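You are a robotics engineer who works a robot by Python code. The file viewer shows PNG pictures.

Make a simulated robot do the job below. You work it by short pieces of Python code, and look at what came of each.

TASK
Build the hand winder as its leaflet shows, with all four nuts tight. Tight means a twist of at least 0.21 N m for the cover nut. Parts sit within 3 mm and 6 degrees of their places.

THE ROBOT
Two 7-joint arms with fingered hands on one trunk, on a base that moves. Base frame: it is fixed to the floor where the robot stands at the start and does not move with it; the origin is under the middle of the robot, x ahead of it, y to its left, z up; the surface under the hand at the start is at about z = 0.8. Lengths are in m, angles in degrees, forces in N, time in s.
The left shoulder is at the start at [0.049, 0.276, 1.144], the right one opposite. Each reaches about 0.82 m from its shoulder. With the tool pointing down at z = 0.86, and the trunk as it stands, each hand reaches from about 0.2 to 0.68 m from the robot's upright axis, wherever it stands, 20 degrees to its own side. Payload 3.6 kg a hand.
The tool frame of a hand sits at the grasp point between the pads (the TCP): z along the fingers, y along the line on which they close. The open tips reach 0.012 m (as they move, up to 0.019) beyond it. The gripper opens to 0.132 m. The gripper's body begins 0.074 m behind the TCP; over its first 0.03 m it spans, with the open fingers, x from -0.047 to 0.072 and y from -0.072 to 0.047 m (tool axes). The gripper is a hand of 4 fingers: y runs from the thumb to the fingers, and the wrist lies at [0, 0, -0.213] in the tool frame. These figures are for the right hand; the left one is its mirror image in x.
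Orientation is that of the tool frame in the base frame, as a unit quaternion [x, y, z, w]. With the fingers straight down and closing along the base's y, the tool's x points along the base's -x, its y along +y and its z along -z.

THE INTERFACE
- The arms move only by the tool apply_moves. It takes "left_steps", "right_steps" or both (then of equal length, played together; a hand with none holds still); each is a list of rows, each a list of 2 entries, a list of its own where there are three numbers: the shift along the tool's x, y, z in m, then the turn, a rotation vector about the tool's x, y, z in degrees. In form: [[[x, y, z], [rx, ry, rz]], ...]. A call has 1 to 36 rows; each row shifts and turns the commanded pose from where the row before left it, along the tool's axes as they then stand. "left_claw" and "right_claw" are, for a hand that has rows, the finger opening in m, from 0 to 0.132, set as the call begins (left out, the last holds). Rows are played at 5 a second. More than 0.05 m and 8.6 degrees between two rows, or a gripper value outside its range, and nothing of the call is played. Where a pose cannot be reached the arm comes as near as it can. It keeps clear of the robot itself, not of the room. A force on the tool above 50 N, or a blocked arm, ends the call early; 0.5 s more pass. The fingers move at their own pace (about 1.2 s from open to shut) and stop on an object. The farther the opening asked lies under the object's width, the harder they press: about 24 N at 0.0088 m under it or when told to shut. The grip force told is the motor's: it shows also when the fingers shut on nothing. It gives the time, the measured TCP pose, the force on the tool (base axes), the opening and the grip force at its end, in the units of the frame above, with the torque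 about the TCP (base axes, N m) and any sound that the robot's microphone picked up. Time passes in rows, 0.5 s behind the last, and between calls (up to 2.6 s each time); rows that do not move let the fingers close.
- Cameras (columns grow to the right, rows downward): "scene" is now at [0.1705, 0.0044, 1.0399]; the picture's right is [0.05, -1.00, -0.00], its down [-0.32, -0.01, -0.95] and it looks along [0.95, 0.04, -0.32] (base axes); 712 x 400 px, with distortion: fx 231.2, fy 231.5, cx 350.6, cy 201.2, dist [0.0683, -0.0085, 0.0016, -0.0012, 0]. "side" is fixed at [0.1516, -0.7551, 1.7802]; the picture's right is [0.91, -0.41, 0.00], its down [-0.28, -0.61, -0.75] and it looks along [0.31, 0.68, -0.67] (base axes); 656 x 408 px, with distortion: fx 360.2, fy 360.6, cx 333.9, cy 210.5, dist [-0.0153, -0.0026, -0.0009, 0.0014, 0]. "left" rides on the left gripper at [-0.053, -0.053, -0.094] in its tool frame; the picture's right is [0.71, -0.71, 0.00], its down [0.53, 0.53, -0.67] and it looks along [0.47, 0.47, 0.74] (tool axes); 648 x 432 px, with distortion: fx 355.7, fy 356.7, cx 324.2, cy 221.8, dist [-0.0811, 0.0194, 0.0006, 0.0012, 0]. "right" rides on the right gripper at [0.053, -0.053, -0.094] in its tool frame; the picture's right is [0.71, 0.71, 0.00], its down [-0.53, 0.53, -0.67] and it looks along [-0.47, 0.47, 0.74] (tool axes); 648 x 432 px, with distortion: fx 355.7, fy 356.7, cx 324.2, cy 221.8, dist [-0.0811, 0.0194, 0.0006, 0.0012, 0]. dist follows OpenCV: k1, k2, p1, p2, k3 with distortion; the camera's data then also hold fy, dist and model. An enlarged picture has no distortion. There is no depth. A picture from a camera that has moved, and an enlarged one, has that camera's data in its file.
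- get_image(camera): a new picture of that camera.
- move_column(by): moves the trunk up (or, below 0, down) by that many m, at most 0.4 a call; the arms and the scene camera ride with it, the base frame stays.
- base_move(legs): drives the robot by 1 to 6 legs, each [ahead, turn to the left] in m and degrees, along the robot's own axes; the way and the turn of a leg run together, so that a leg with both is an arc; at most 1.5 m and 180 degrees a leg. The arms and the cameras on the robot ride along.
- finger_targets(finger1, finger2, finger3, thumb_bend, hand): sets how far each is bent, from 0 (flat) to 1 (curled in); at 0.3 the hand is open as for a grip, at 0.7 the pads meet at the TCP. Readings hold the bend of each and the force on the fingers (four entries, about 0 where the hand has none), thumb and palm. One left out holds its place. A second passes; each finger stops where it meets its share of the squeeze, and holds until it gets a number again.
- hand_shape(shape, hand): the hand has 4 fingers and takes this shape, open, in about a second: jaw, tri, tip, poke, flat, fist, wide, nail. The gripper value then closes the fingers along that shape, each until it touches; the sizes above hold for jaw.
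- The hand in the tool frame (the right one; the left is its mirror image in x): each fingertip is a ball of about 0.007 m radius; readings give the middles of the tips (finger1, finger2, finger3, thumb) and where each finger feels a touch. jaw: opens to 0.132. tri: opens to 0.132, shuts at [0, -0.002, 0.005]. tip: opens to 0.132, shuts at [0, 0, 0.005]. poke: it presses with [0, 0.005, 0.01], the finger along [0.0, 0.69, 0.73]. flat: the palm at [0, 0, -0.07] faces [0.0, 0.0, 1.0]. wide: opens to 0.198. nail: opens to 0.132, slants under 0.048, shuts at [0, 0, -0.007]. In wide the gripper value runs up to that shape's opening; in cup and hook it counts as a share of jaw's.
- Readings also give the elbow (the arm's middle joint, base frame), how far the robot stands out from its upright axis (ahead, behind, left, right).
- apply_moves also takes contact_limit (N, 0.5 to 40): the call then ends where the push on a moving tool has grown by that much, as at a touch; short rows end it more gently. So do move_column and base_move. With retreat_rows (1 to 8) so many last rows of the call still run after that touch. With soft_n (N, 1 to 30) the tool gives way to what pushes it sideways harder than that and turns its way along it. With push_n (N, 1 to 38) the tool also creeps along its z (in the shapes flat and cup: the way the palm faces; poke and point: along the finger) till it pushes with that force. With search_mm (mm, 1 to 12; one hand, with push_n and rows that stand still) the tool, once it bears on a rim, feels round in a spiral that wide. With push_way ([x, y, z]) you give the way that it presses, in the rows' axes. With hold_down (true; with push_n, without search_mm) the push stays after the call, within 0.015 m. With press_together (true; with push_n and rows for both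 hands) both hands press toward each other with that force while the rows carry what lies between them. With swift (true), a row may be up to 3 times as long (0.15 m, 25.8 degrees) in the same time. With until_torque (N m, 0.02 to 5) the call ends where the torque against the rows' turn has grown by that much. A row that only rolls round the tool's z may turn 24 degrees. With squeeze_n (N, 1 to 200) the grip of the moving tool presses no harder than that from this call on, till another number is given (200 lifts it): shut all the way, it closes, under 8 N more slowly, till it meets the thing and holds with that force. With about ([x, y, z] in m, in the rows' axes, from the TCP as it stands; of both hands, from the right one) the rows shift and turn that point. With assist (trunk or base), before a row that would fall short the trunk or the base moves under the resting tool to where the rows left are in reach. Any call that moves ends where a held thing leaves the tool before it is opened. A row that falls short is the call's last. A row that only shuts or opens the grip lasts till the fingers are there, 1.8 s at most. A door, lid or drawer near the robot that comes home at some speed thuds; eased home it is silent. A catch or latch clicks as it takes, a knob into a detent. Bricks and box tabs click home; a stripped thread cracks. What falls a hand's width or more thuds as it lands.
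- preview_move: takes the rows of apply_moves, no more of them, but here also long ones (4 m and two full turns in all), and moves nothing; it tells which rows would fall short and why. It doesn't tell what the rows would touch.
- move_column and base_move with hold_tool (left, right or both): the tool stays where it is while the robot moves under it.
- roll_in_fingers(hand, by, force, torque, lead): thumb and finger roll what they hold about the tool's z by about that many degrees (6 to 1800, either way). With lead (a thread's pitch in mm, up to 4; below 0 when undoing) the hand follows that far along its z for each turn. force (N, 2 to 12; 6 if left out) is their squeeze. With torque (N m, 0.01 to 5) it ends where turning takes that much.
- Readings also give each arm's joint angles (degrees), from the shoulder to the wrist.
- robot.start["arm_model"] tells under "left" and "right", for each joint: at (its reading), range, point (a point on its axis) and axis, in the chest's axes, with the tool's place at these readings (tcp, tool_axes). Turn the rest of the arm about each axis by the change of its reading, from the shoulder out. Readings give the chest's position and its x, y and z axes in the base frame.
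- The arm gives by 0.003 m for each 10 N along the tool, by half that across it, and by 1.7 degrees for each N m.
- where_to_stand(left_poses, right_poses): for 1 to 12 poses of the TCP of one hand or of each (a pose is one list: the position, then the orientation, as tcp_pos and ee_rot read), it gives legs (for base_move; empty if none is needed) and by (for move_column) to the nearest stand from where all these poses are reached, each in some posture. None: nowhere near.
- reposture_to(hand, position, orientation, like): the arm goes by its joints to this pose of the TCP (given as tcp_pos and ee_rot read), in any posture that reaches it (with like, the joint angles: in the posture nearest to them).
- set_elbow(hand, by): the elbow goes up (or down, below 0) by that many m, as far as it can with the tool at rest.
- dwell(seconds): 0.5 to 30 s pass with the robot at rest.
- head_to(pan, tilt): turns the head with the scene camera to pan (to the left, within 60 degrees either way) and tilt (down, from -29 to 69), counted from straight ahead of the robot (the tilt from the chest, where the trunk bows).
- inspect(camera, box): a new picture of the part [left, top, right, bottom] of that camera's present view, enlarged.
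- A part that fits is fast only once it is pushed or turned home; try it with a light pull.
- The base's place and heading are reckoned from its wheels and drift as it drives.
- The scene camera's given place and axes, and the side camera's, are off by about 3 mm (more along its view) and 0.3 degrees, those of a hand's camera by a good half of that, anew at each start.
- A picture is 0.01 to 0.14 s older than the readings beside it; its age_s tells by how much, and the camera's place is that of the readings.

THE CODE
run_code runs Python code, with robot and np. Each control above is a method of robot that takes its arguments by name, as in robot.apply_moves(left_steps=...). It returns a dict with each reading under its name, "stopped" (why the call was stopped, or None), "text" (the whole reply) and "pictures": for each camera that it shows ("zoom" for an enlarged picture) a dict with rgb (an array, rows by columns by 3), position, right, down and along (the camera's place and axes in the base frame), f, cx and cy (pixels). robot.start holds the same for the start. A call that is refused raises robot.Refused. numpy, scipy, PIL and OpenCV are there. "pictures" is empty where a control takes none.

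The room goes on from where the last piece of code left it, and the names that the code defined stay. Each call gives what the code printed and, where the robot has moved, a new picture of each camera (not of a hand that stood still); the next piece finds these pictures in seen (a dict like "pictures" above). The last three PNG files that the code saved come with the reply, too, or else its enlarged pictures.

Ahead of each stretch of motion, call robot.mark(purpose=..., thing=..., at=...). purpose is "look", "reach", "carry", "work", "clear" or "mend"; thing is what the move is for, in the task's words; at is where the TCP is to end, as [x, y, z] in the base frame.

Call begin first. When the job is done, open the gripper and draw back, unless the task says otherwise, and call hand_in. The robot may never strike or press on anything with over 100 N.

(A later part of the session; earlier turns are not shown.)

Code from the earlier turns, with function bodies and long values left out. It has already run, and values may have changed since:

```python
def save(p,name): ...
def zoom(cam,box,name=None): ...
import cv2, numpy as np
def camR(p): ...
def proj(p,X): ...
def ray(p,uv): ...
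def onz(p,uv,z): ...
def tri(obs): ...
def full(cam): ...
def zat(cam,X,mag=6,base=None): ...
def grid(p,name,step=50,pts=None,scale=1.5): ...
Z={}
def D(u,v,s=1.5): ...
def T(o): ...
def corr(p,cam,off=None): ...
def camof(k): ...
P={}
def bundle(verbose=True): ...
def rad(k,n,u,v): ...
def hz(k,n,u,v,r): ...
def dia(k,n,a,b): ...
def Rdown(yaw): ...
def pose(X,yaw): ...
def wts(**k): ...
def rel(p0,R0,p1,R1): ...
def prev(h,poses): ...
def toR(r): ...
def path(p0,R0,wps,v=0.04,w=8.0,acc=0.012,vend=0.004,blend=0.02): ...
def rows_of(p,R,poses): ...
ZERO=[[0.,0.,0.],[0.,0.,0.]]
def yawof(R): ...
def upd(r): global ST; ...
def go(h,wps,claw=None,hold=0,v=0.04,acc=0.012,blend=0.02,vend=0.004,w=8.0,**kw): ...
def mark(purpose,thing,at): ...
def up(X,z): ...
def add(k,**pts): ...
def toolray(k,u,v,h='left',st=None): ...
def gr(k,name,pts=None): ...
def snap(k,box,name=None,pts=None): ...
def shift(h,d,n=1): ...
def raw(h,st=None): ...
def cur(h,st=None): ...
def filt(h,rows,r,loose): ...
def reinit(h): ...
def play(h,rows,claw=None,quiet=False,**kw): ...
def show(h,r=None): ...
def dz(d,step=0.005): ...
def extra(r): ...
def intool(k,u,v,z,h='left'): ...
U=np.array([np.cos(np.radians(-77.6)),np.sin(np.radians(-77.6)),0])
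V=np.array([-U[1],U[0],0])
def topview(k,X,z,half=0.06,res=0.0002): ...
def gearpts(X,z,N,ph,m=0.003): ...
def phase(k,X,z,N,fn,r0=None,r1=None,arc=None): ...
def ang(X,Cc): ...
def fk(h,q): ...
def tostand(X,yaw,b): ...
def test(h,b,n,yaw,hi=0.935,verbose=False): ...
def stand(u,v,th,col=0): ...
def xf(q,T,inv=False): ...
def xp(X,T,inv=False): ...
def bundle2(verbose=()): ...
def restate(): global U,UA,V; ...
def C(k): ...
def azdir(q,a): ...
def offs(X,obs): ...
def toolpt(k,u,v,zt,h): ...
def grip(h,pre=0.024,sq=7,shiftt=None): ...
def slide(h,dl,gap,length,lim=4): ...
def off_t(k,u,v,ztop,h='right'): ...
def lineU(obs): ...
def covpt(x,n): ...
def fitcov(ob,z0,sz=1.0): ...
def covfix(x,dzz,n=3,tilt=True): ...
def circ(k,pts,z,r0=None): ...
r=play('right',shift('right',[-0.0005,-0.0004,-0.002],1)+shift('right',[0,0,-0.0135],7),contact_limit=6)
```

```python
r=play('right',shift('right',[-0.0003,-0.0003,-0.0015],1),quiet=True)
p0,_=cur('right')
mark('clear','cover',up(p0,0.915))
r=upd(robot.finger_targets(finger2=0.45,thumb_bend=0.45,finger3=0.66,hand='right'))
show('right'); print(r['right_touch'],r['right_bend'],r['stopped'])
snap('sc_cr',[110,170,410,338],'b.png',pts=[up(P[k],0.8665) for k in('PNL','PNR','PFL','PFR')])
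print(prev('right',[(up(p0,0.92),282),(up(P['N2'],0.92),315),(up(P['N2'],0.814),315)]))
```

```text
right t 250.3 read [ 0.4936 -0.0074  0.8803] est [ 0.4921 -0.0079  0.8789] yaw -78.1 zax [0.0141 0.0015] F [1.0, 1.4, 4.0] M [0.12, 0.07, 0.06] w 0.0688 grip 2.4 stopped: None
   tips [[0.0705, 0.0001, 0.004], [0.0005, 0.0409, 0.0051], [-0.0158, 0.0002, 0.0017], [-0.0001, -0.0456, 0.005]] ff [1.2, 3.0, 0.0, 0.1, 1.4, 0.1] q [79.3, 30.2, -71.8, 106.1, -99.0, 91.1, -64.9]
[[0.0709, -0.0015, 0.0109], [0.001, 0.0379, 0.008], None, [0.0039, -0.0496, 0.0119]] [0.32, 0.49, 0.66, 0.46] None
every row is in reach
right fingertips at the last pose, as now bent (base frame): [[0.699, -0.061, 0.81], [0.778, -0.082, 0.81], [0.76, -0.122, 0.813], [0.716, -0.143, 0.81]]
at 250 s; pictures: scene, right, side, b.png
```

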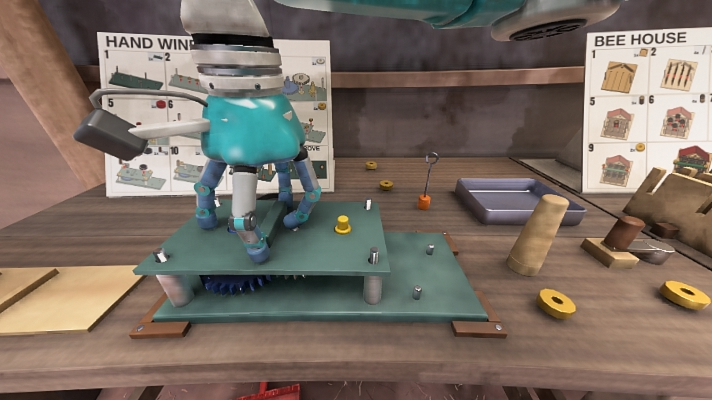

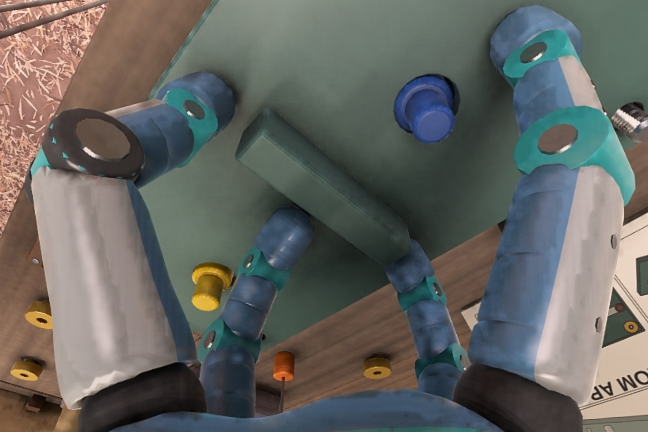

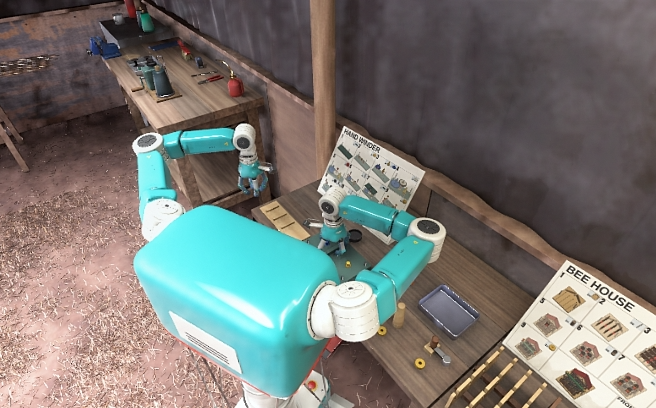

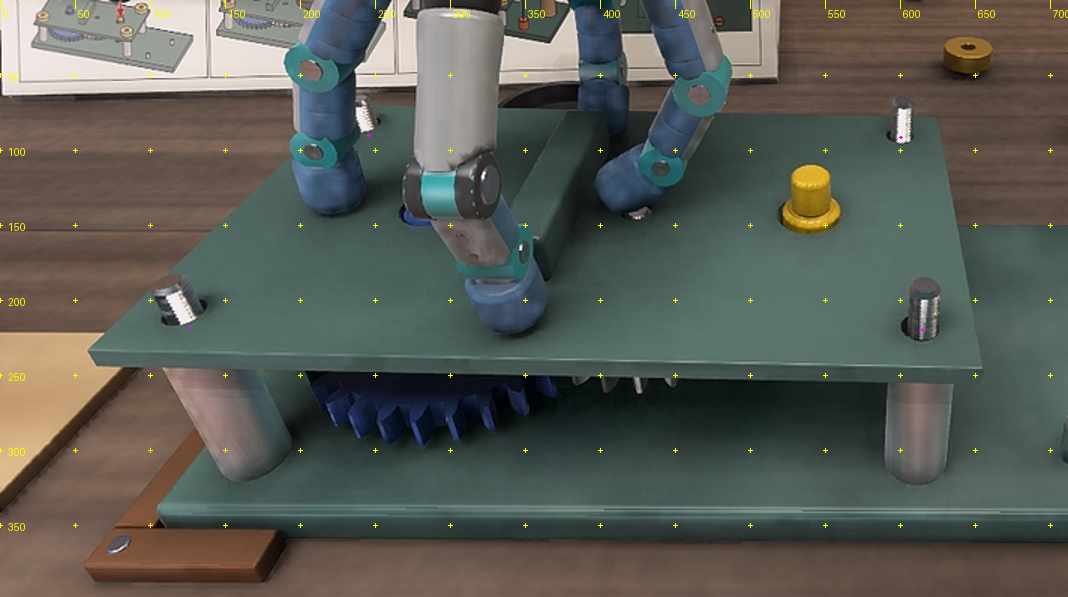

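```python
snap('sc_cs3',[115,232,235,299],'a.png',pts=[up(P['PNL'],z) for z in (0.8605,0.8665,0.8808)])
snap('sc_cs4',[325,232,445,299],'b.png',pts=[up(P['PNR'],z) for z in (0.8605,0.8665,0.8808)])
snap('r_cs2',[372,65,480,137],'c.png')
```

```text
at 250 s; pictures: a.png, b.png, c.png
```

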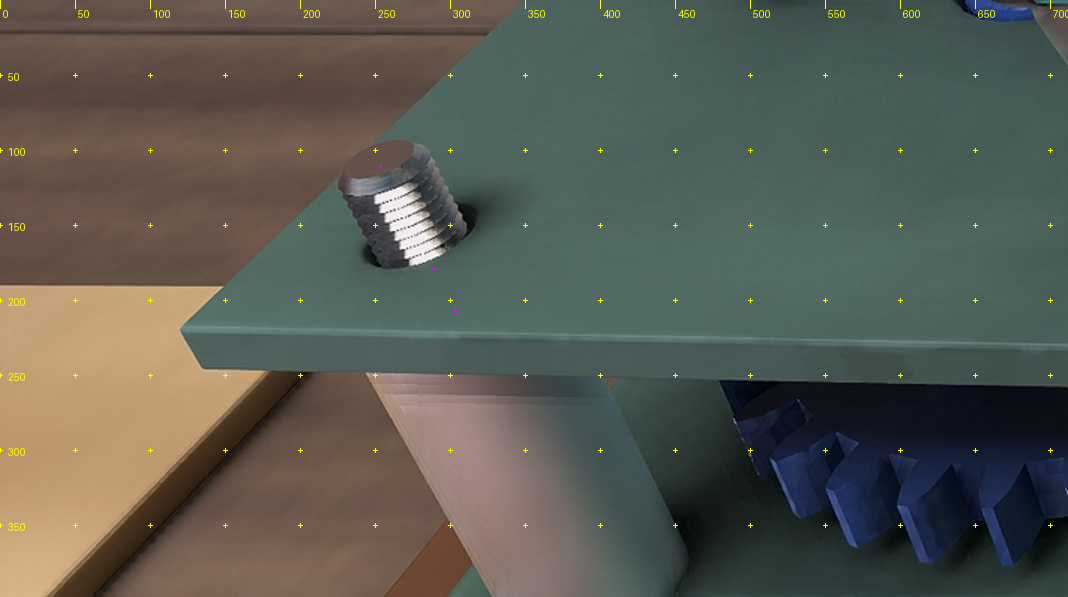

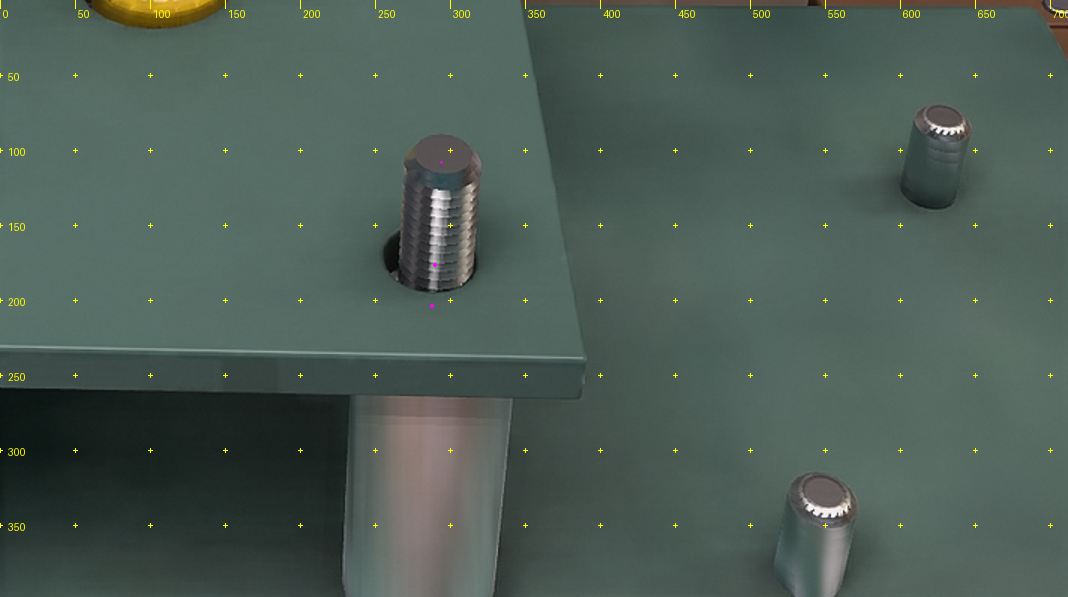

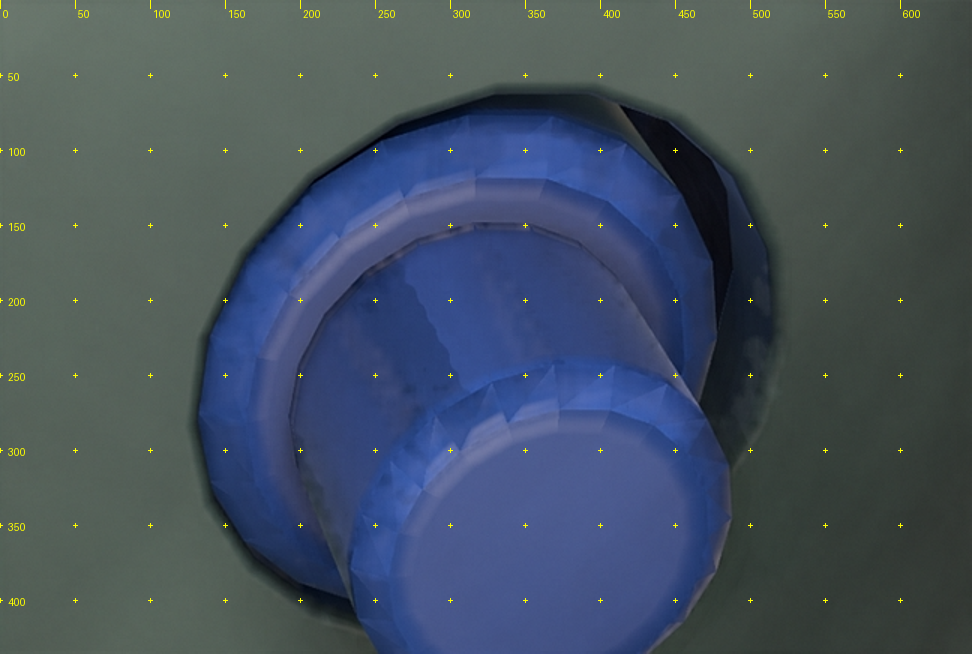

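```python
snap('r_cs1',[560,85,648,143],'a.png')
snap('sc_cs5',[195,185,255,219],'b.png')
snap('sc_cs6',[340,188,400,222],'c.png')
print(np.round(proj(C('r_cs1'),[up(P['PFL'],z) for z in (0.8665,0.8705,0.8808)])*1.5))
print(np.round(proj(C('sc_cs5'),[up(P['PFL'],z) for z in (0.8665,0.8705,0.8808)])*1.5))
print(np.round(proj(C('sc_cs6'),[up(P['PFR'],z) for z in (0.8665,0.8705,0.8808)])*1.5))
```

```text
[[ 678.  240.]
 [ 763.  294.]
 [1005.  447.]]
[[418. 393.]
 [402. 346.]
 [362. 224.]]
[[492. 347.]
 [494. 301.]
 [499. 180.]]
at 250 s; pictures: a.png, b.png, c.png
```

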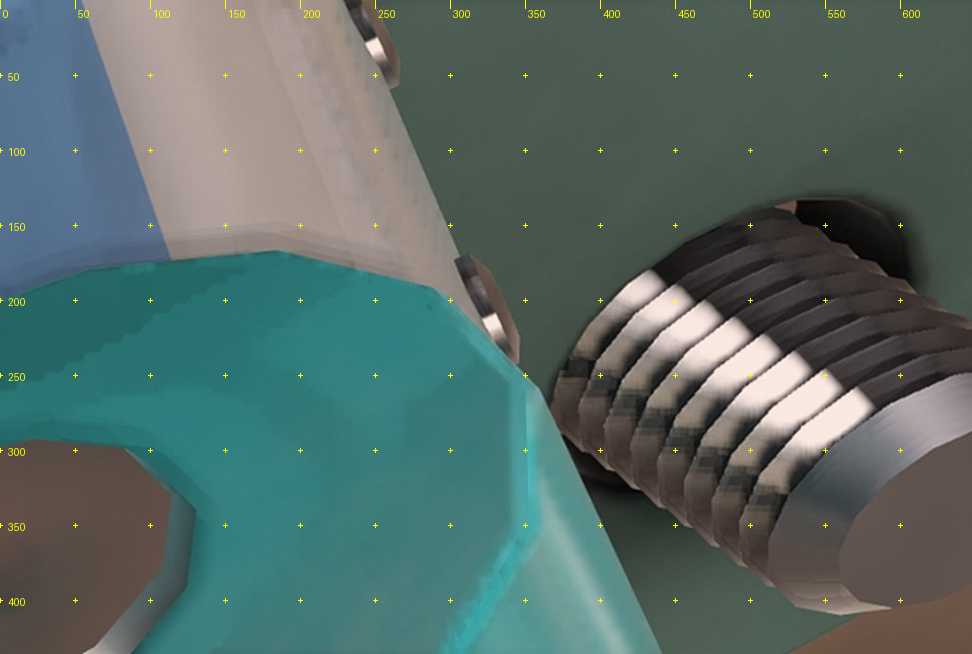

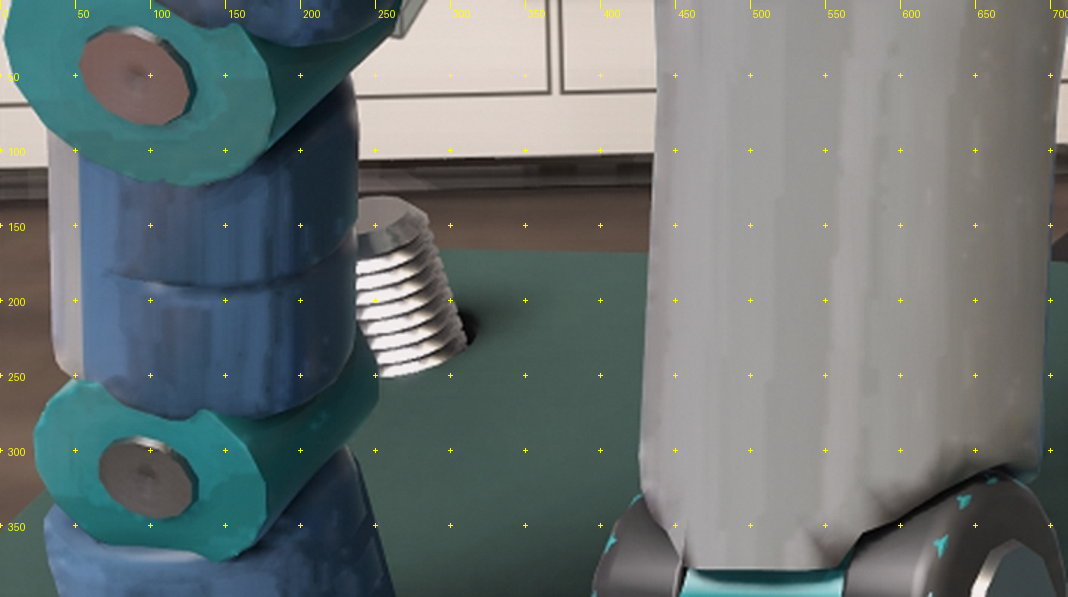

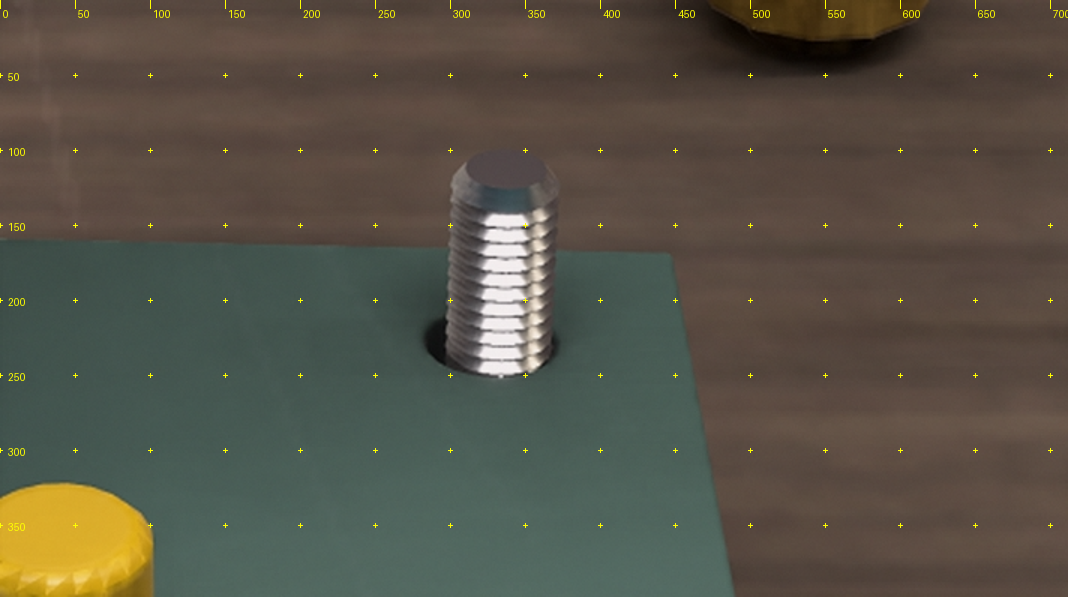

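```python
mark('work','cover',up(p0,0.879))
r=play('right',shift('right',-0.002*V+0.0007*U,3)+[ZERO]*2,contact_limit=10)
print(r['right_touch'],r['right_bend'],r.get('right_mean force'))
snap('sc_cs3',[115,232,235,299],'a.png',pts=[up(P['PNL'],z) for z in (0.8605,0.8665,0.8808)])
snap('sc_cs4',[325,232,445,299],'b.png',pts=[up(P['PNR'],z) for z in (0.8605,0.8665,0.8808)])
```

```text
>> stopped in row 3 (right hand): the held thing left the tool; the commanded pose is now the measured one
right t 251.3 read [ 0.4929 -0.0061  0.8802] est [ 0.4926 -0.0069  0.8802] yaw -78.2 zax [0.0129 0.0127] F [1.0, 0.0, 1.8] M [0.03, -0.03, -0.01] w 0.0684 grip 0.6 stopped: stopped in row 3 (right hand): the held thing left the tool; the commanded pose is now the measured one
   tips [[0.0688, 0.0004, 0.0051], [0.0007, 0.0472, 0.0039], [-0.0158, 0.0002, 0.0017], [0.0007, -0.0464, 0.005]] ff [0.0, 1.4, 0.0, 0.1, 0.1, 0.0] q [79.2, 30.4, -71.7, 106.4, -99.2, 90.7, -64.8]
[None, [0.0031, 0.0479, 0.0135], None, None] [0.32, 0.46, 0.66, 0.45] None
at 251 s; pictures: scene, side, a.png, b.png
```

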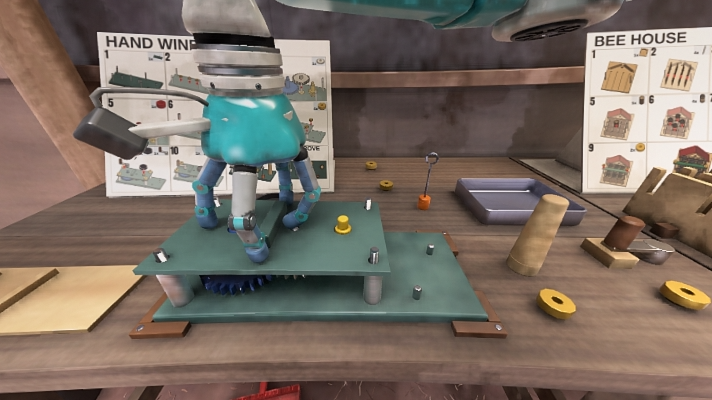

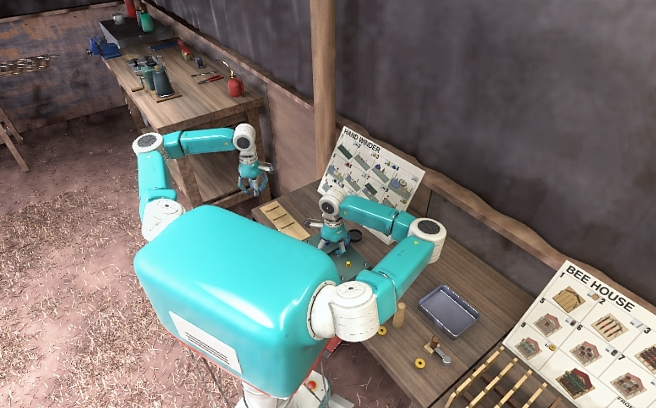

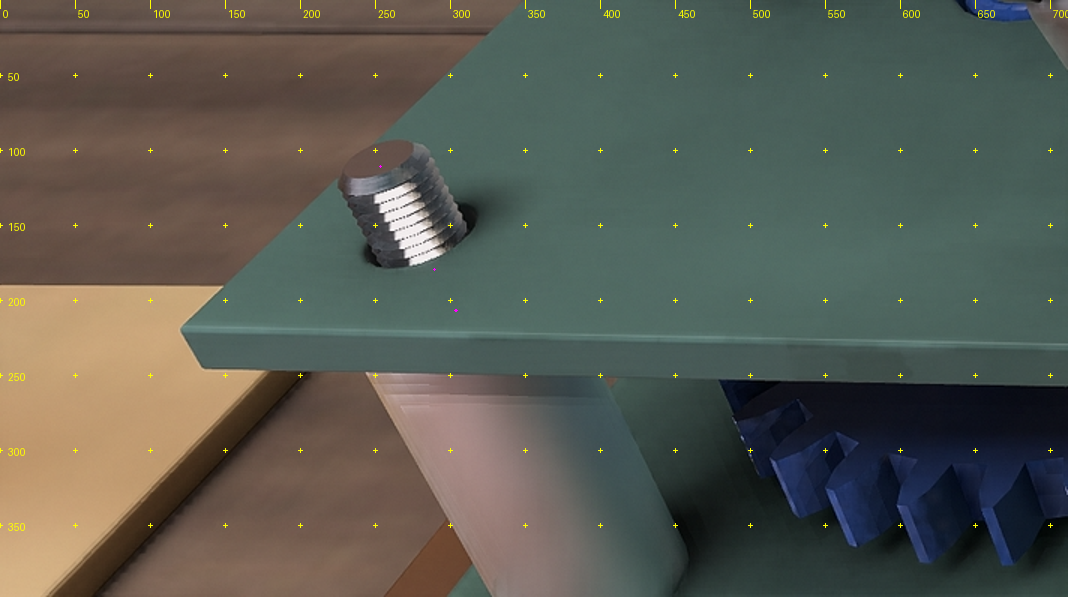

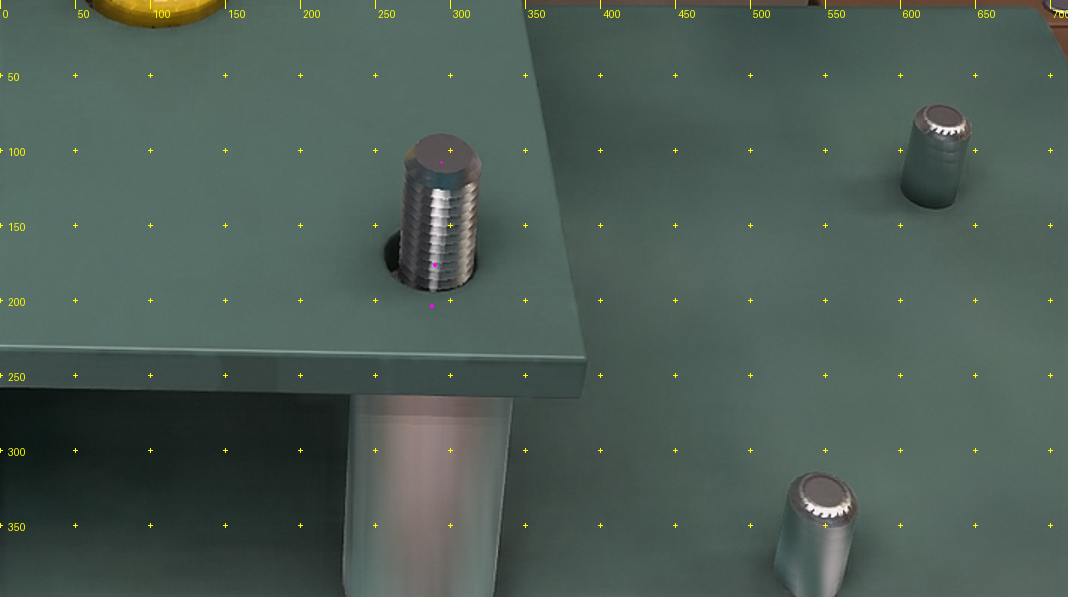

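```python
reinit('right')
r=play('right',shift('right',-0.004*V+[0,0,0.002],2)+shift('right',-0.0045*V,5),contact_limit=5)
print(r['right_touch'],r['right_bend'],r.get('right_mean force'))
snap('sc_cs3',[115,232,235,299],'a.png',pts=[up(P['PNL'],z) for z in (0.8605,0.8665,0.8808)])
snap('sc_cs4',[325,232,445,299],'b.png',pts=[up(P['PNR'],z) for z in (0.8605,0.8665,0.8808)])
```

```text
right t 253.2 read [ 0.4841 -0.0074  0.8827] est [ 0.4843 -0.0076  0.8825] yaw -78.2 zax [0.0076 0.0093] F [0.1, -0.2, 0.1] M [0.01, 0.04, -0.01] w 0.0687 grip 1.0 stopped: None
   tips [[0.0688, 0.0004, 0.0051], [0.0005, 0.0481, 0.004], [-0.0136, -0.0004, 0.0052], [0.0007, -0.0464, 0.005]] ff [0.0, 1.2, 0.0, 0.0, 0.0, 0.0] q [79.5, 29.8, -71.6, 107.3, -99.0, 91.1, -63.2]
[None, [-0.0001, 0.0429, 0.0035], None, None] [0.32, 0.45, 0.66, 0.45] None
at 253 s; pictures: scene, right, side, a.png, b.png
```

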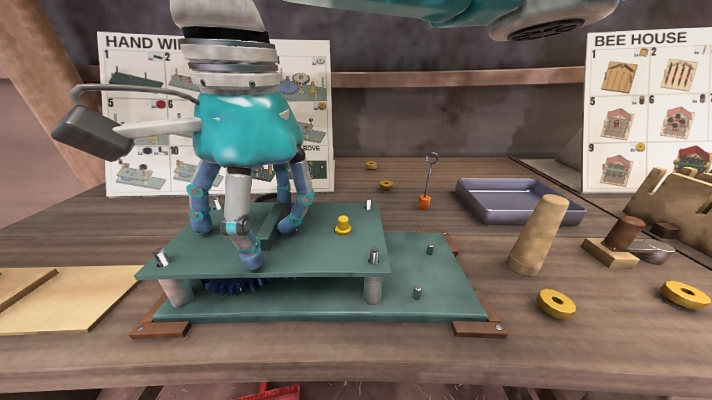

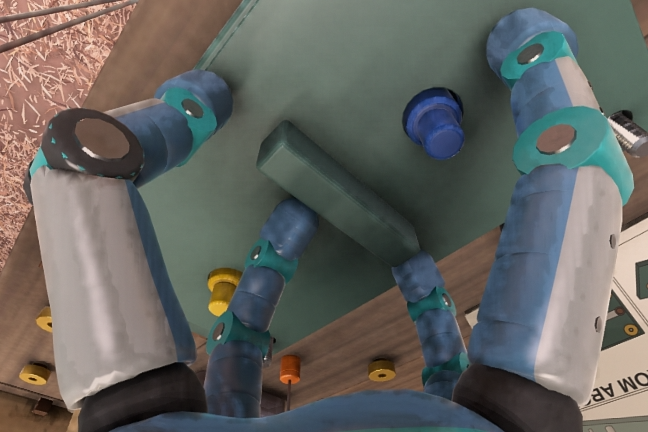

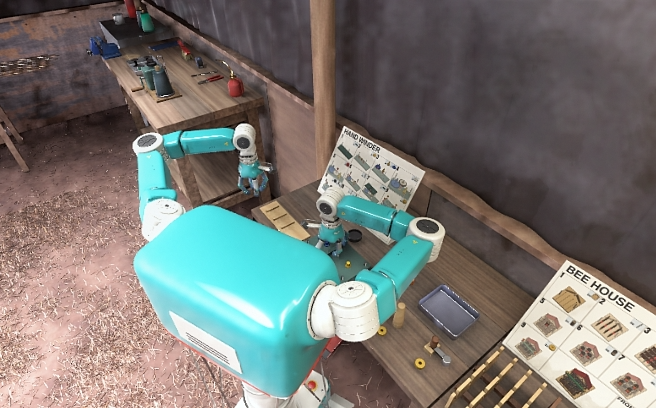

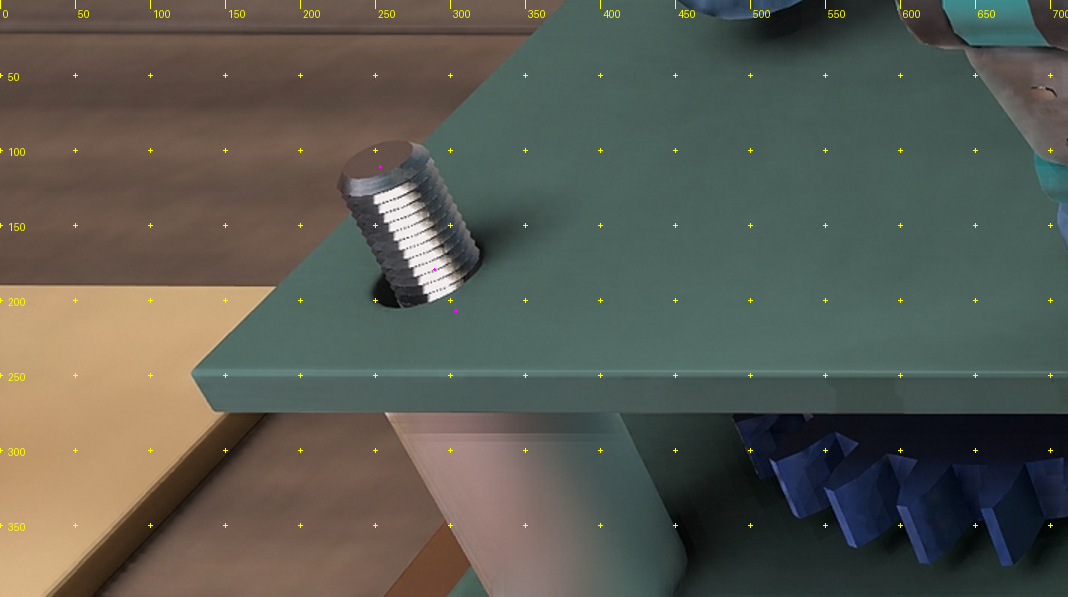

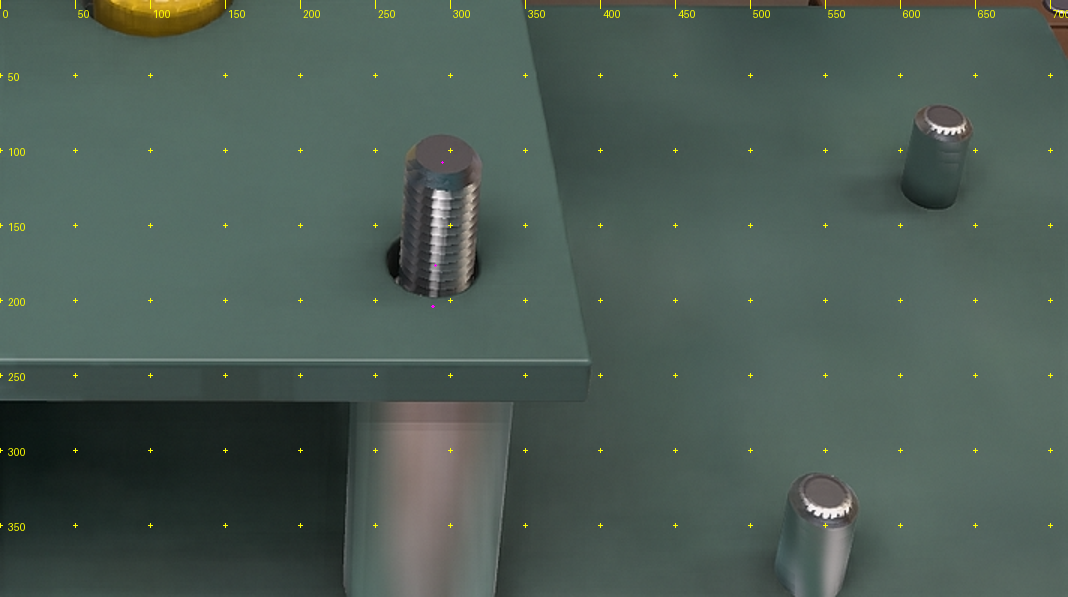

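```python
p0,_=cur('right')
mark('clear','cover',up(p0,0.905))
r=go('right',[(up(p0+0.002*V,0.905),282)],v=0.02,vend=0.008,quiet=True)
N2g=P['N2']+np.array([0.0013,-0.0007,0])
mark('reach','nut',up(N2g,0.8145))
r=go('right',[(up(p0+0.01*V,0.93),284),(up(N2g-0.02*V,0.91),315),(up(N2g,0.84),315)],claw=0.044,blend=0.04,hold=1)
snap('r_n2a',[220,70,430,280],'a.png',pts=[P['N2']])
Z['sc_n2a']=zat('scene',up(P['N2'],0.82),8); gr('sc_n2a','b.png',pts=[P['N2'],cur('right')[0]])
snap('sc_ca',[110,170,470,372],'c.png')
```

```text
right t 257.3 read [ 0.7482 -0.1116  0.84  ] est [ 0.7485 -0.1115  0.84  ] yaw -45.0 zax [-0.0018  0.0008] F [-0.4, 0.3, -0.8] M [-0.01, -0.02, -0.01] w 0.044 grip 0.1 stopped: None
   tips [[0.0294, 0.0005, 0.0044], [0.0007, 0.0285, 0.0045], [-0.0282, 0.0003, 0.0051], [0.0006, -0.0289, 0.0047]] ff [0.0, 0.1, 0.0, 0.0, 0.1, 0.1] q [68.8, 53.3, -68.4, 83.7, -96.9, 83.0, -144.9]
at 257 s; pictures: scene, right, side, a.png, b.png, c.png
```

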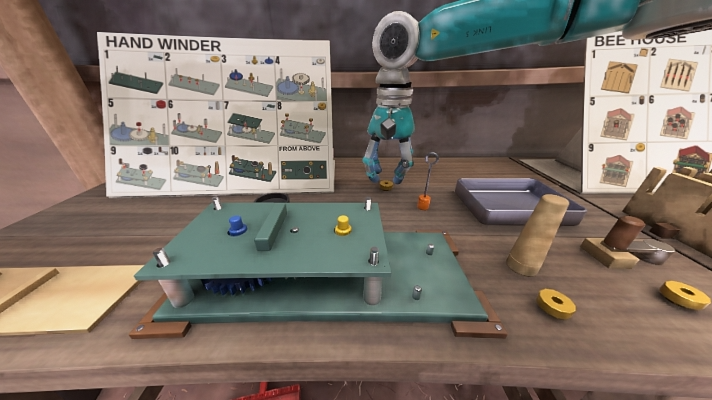

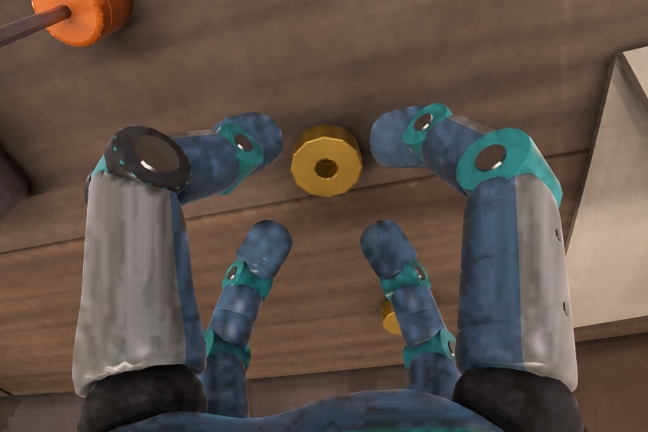

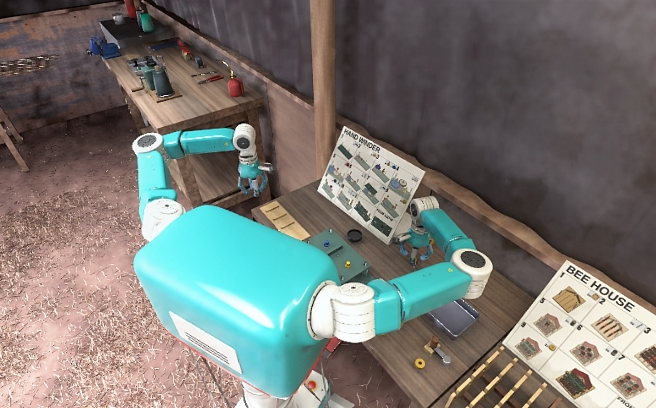

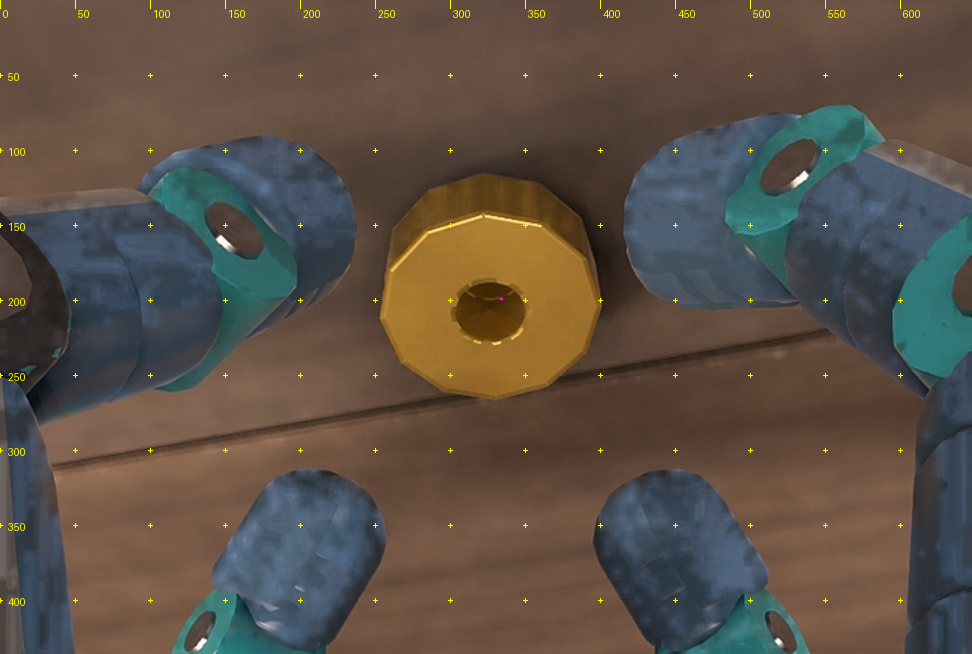

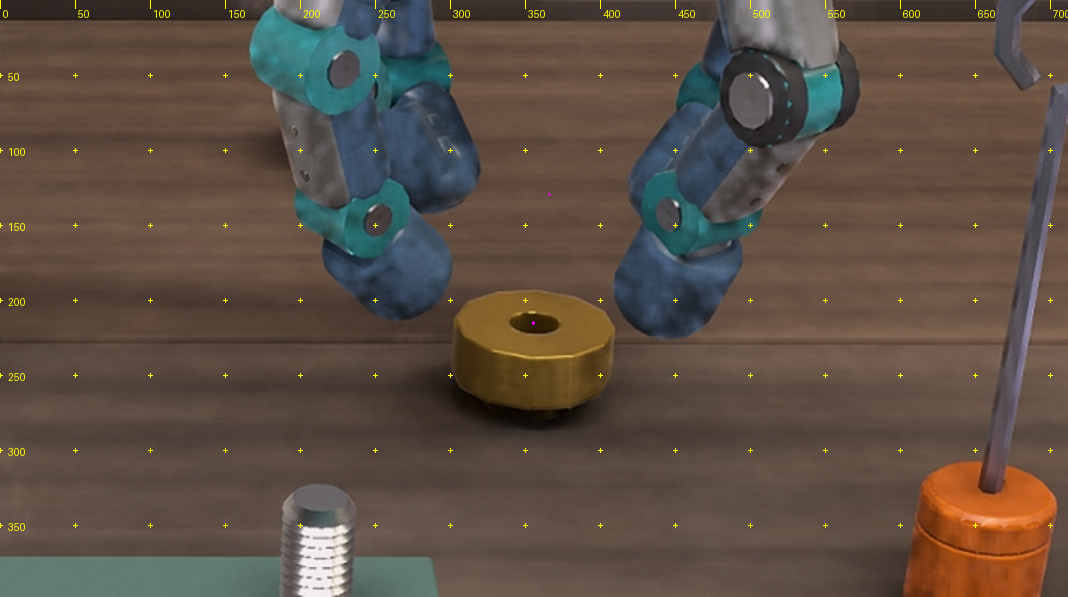

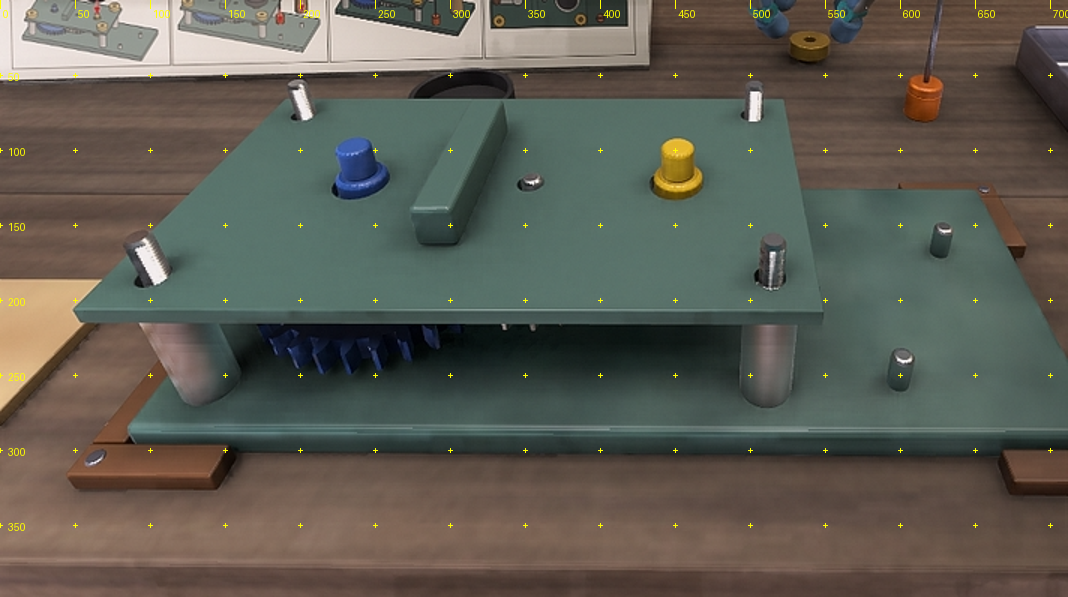

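```python
print(off_t('r_n2a',490,311,0.816)*1e3)
for uv in ((380,318),(600,297),(495,399),(484,212)): print(np.round(off_t('r_n2a',*uv,0.816)*1e3,1))
print([hz('sc_n2a','N2',535,v,r) for v,r in ((357,.0142),(409,.0142),(422,.009))], dia('sc_n2a','N2',(454,345),(614,345)))
snap('sc_l8',[268,100,338,150],'a.png')
snap('sc_l9',[105,145,225,200],'b.png')
snap('sc_l10',[215,145,335,200],'c.png')
```

```text
[-1.22    1.4253 24.    ]
[-11.7  -7.7  24. ]
[ 9.9  9.7 24. ]
[-10.6  11.8  24. ]
[ 8.  -8.8 24. ]
[np.float64(0.8163), np.float64(0.8064), np.float64(0.8012)] (np.float64(27.7), np.float64(0.8108), np.float64(0.8131))
at 257 s; pictures: a.png, b.png, c.png
```

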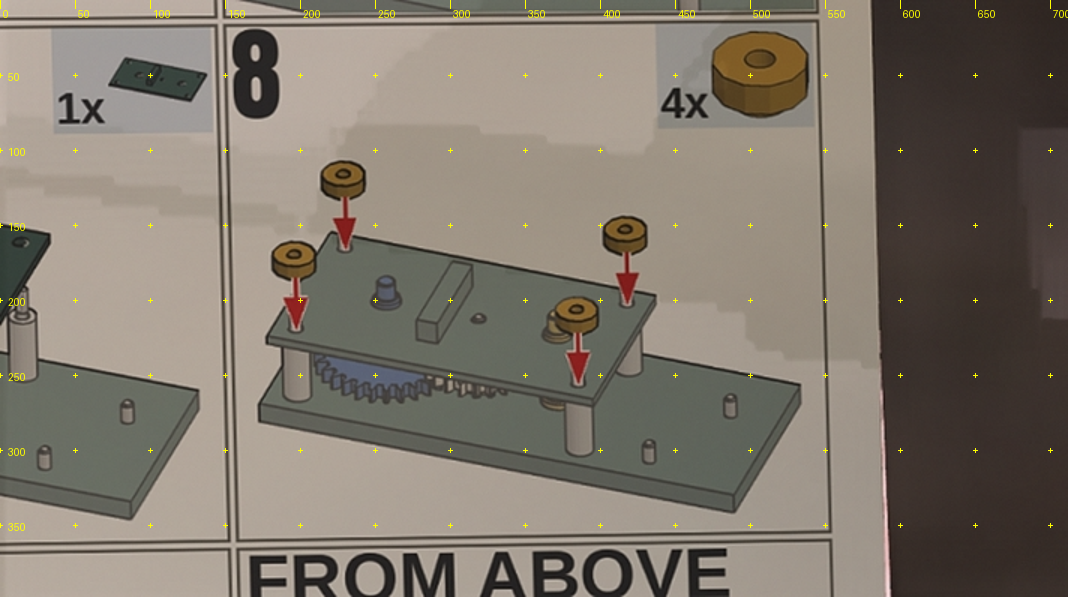

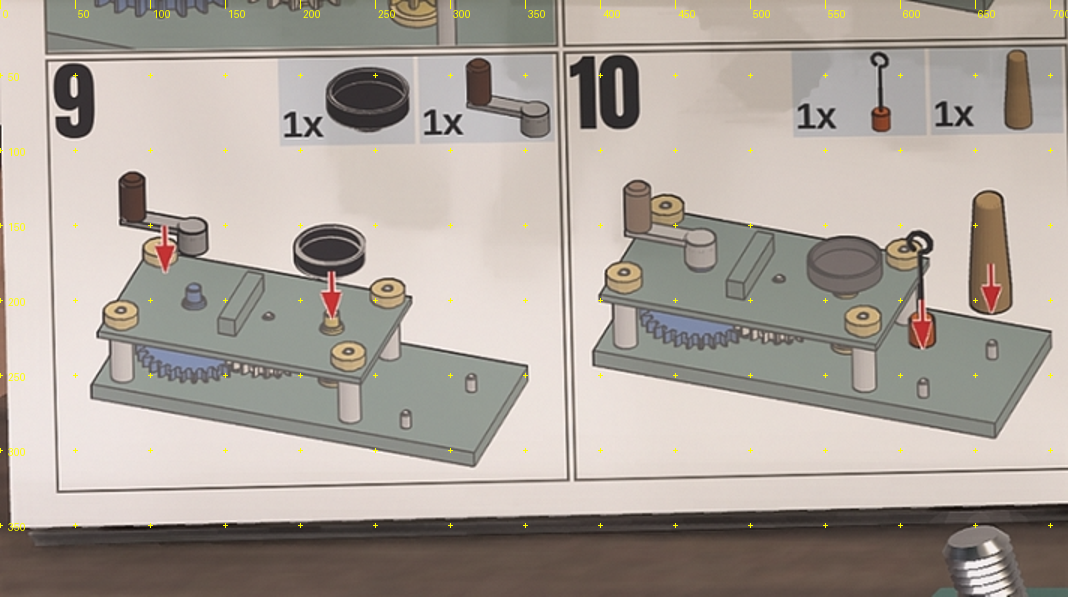

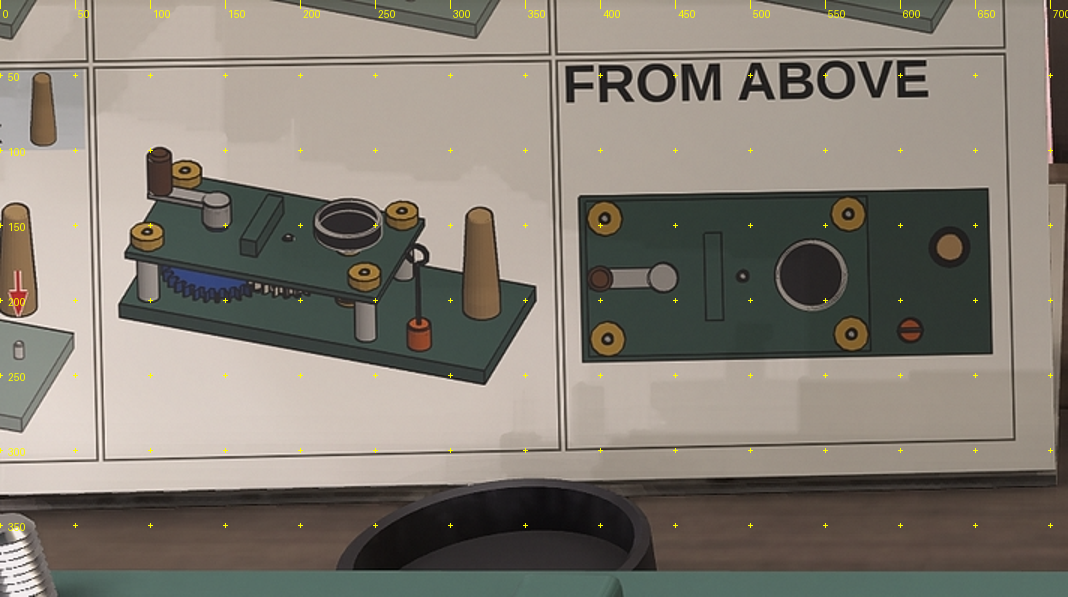

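```python
def takenut(o,zt=0.8153,sq=8):
    p,R=cur('right'); d=R.apply([o[0],o[1],0]); q=up(p+d,zt)
    go('right',[(up(q,p[2]-0.008),R),(q,R)],claw=0.034,v=0.012,blend=0.006,quiet=True)
    r=play('right',[ZERO]*4,claw=0,squeeze_n=sq); print(r['right_touch']); return r
r=takenut([-0.0012,0.0013])
snap('r_n2b',[220,70,430,280],'a.png')
```

```text
right t 259.9 read [ 0.7497 -0.1117  0.8148] est [ 0.7501 -0.1115  0.815 ] yaw -45.0 zax [-0.0037  0.0015] F [-0.3, 0.5, 0.3] M [0.01, 0.02, 0.01] w 0.0213 grip 7.9 stopped: None
   tips [[0.0168, -0.0003, 0.0044], [-0.0009, 0.017, 0.0048], [-0.0176, -0.0001, 0.0047], [0.0002, -0.0177, 0.0051]] ff [7.2, 7.7, 6.8, 0.0, 7.6, 0.1] q [67.0, 51.7, -69.4, 81.7, -98.5, 80.6, -145.7]
[[0.0129, -0.0004, 0.005], [-0.0003, 0.0129, 0.0042], [-0.0124, -0.0002, 0.0049], [-0.0004, -0.0129, 0.0046]]
at 260 s; pictures: scene, right, side, a.png
```

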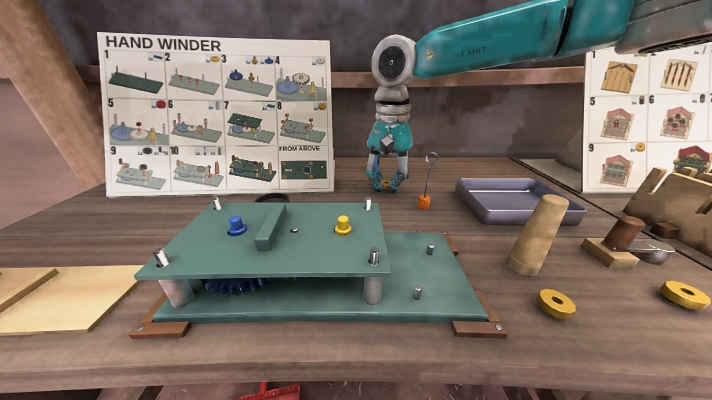

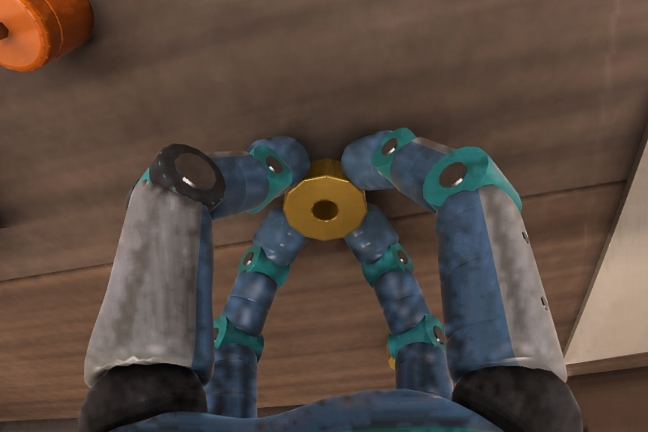

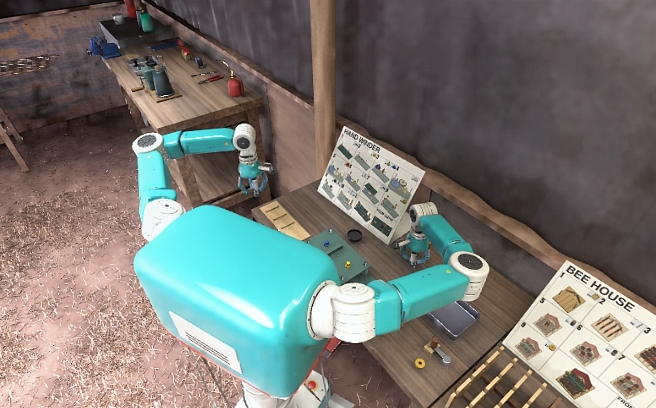

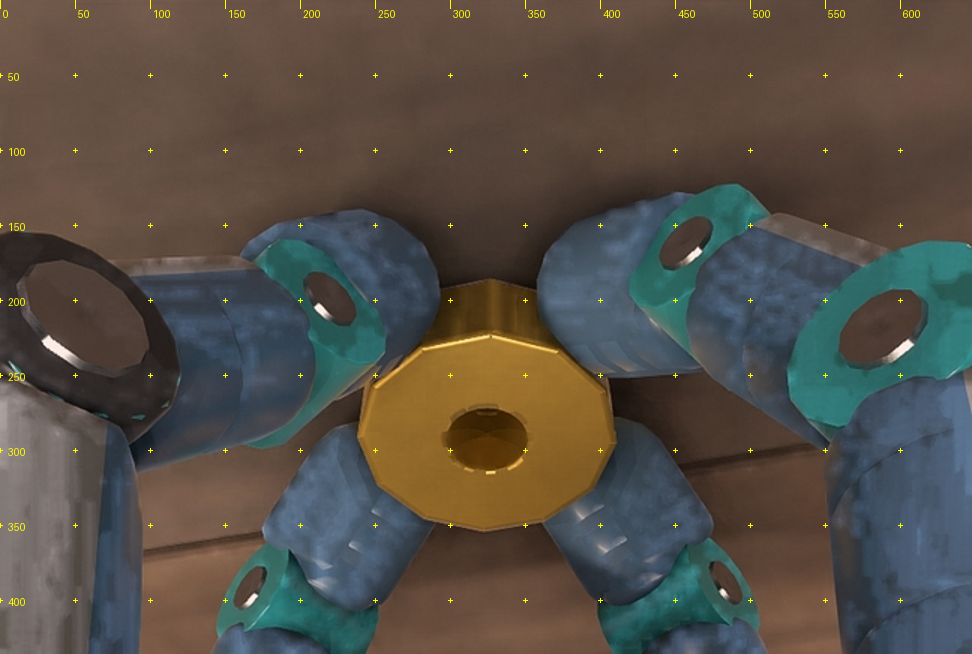

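```python
B0=np.array([0.0013,-0.0007,0])
p0,_=cur('right'); T=P['PFR']+B0
print(prev('right',[(up(p0,0.9),320),(up(T,0.92),368),(up(T,0.895),368),(up(T,0.895),260),(up(T,0.895),150),(up(T,0.895),45)]))
mark('carry','nut',up(T,0.893))
r=go('right',[(up(p0,0.85),318),(up(p0+(T-p0)*0.35,0.915),338),(up(T,0.918),366),(up(T,0.901),368)],blend=0.025,v=0.035,hold=1)
snap('r_n2c',[220,70,430,280],'a.png',pts=[up(P['PFR'],z) for z in (0.8665,0.8808)])
Z['sc_n2c']=zat('scene',up(P['PFR'],0.885),8); gr('sc_n2c','b.png',pts=[up(P['PFR'],z) for z in (0.8665,0.8808,0.887,0.902)])
```

```text
every row is in reach
right fingertips at the last pose, as now bent (base frame): [[0.549, -0.113, 0.89], [0.549, -0.089, 0.89], [0.574, -0.088, 0.89], [0.574, -0.113, 0.89]]
right t 262.5 read [ 0.5609 -0.101   0.9001] est [ 0.5613 -0.1003  0.9006] yaw 7.8 zax [-0.0036 -0.0063] F [0.0, 0.2, -0.4] M [0.0, -0.01, 0.0] w 0.0212 grip 8.0 stopped: None
   tips [[0.0168, -0.0003, 0.0044], [-0.0009, 0.017, 0.0048], [-0.0176, -0.0001, 0.0047], [0.0002, -0.0177, 0.0051]] ff [7.1, 7.5, 6.8, 0.0, 7.4, 0.0] q [74.6, 51.5, -68.0, 119.0, -94.4, 90.4, -159.4]
at 263 s; pictures: scene, right, side, a.png, b.png
```

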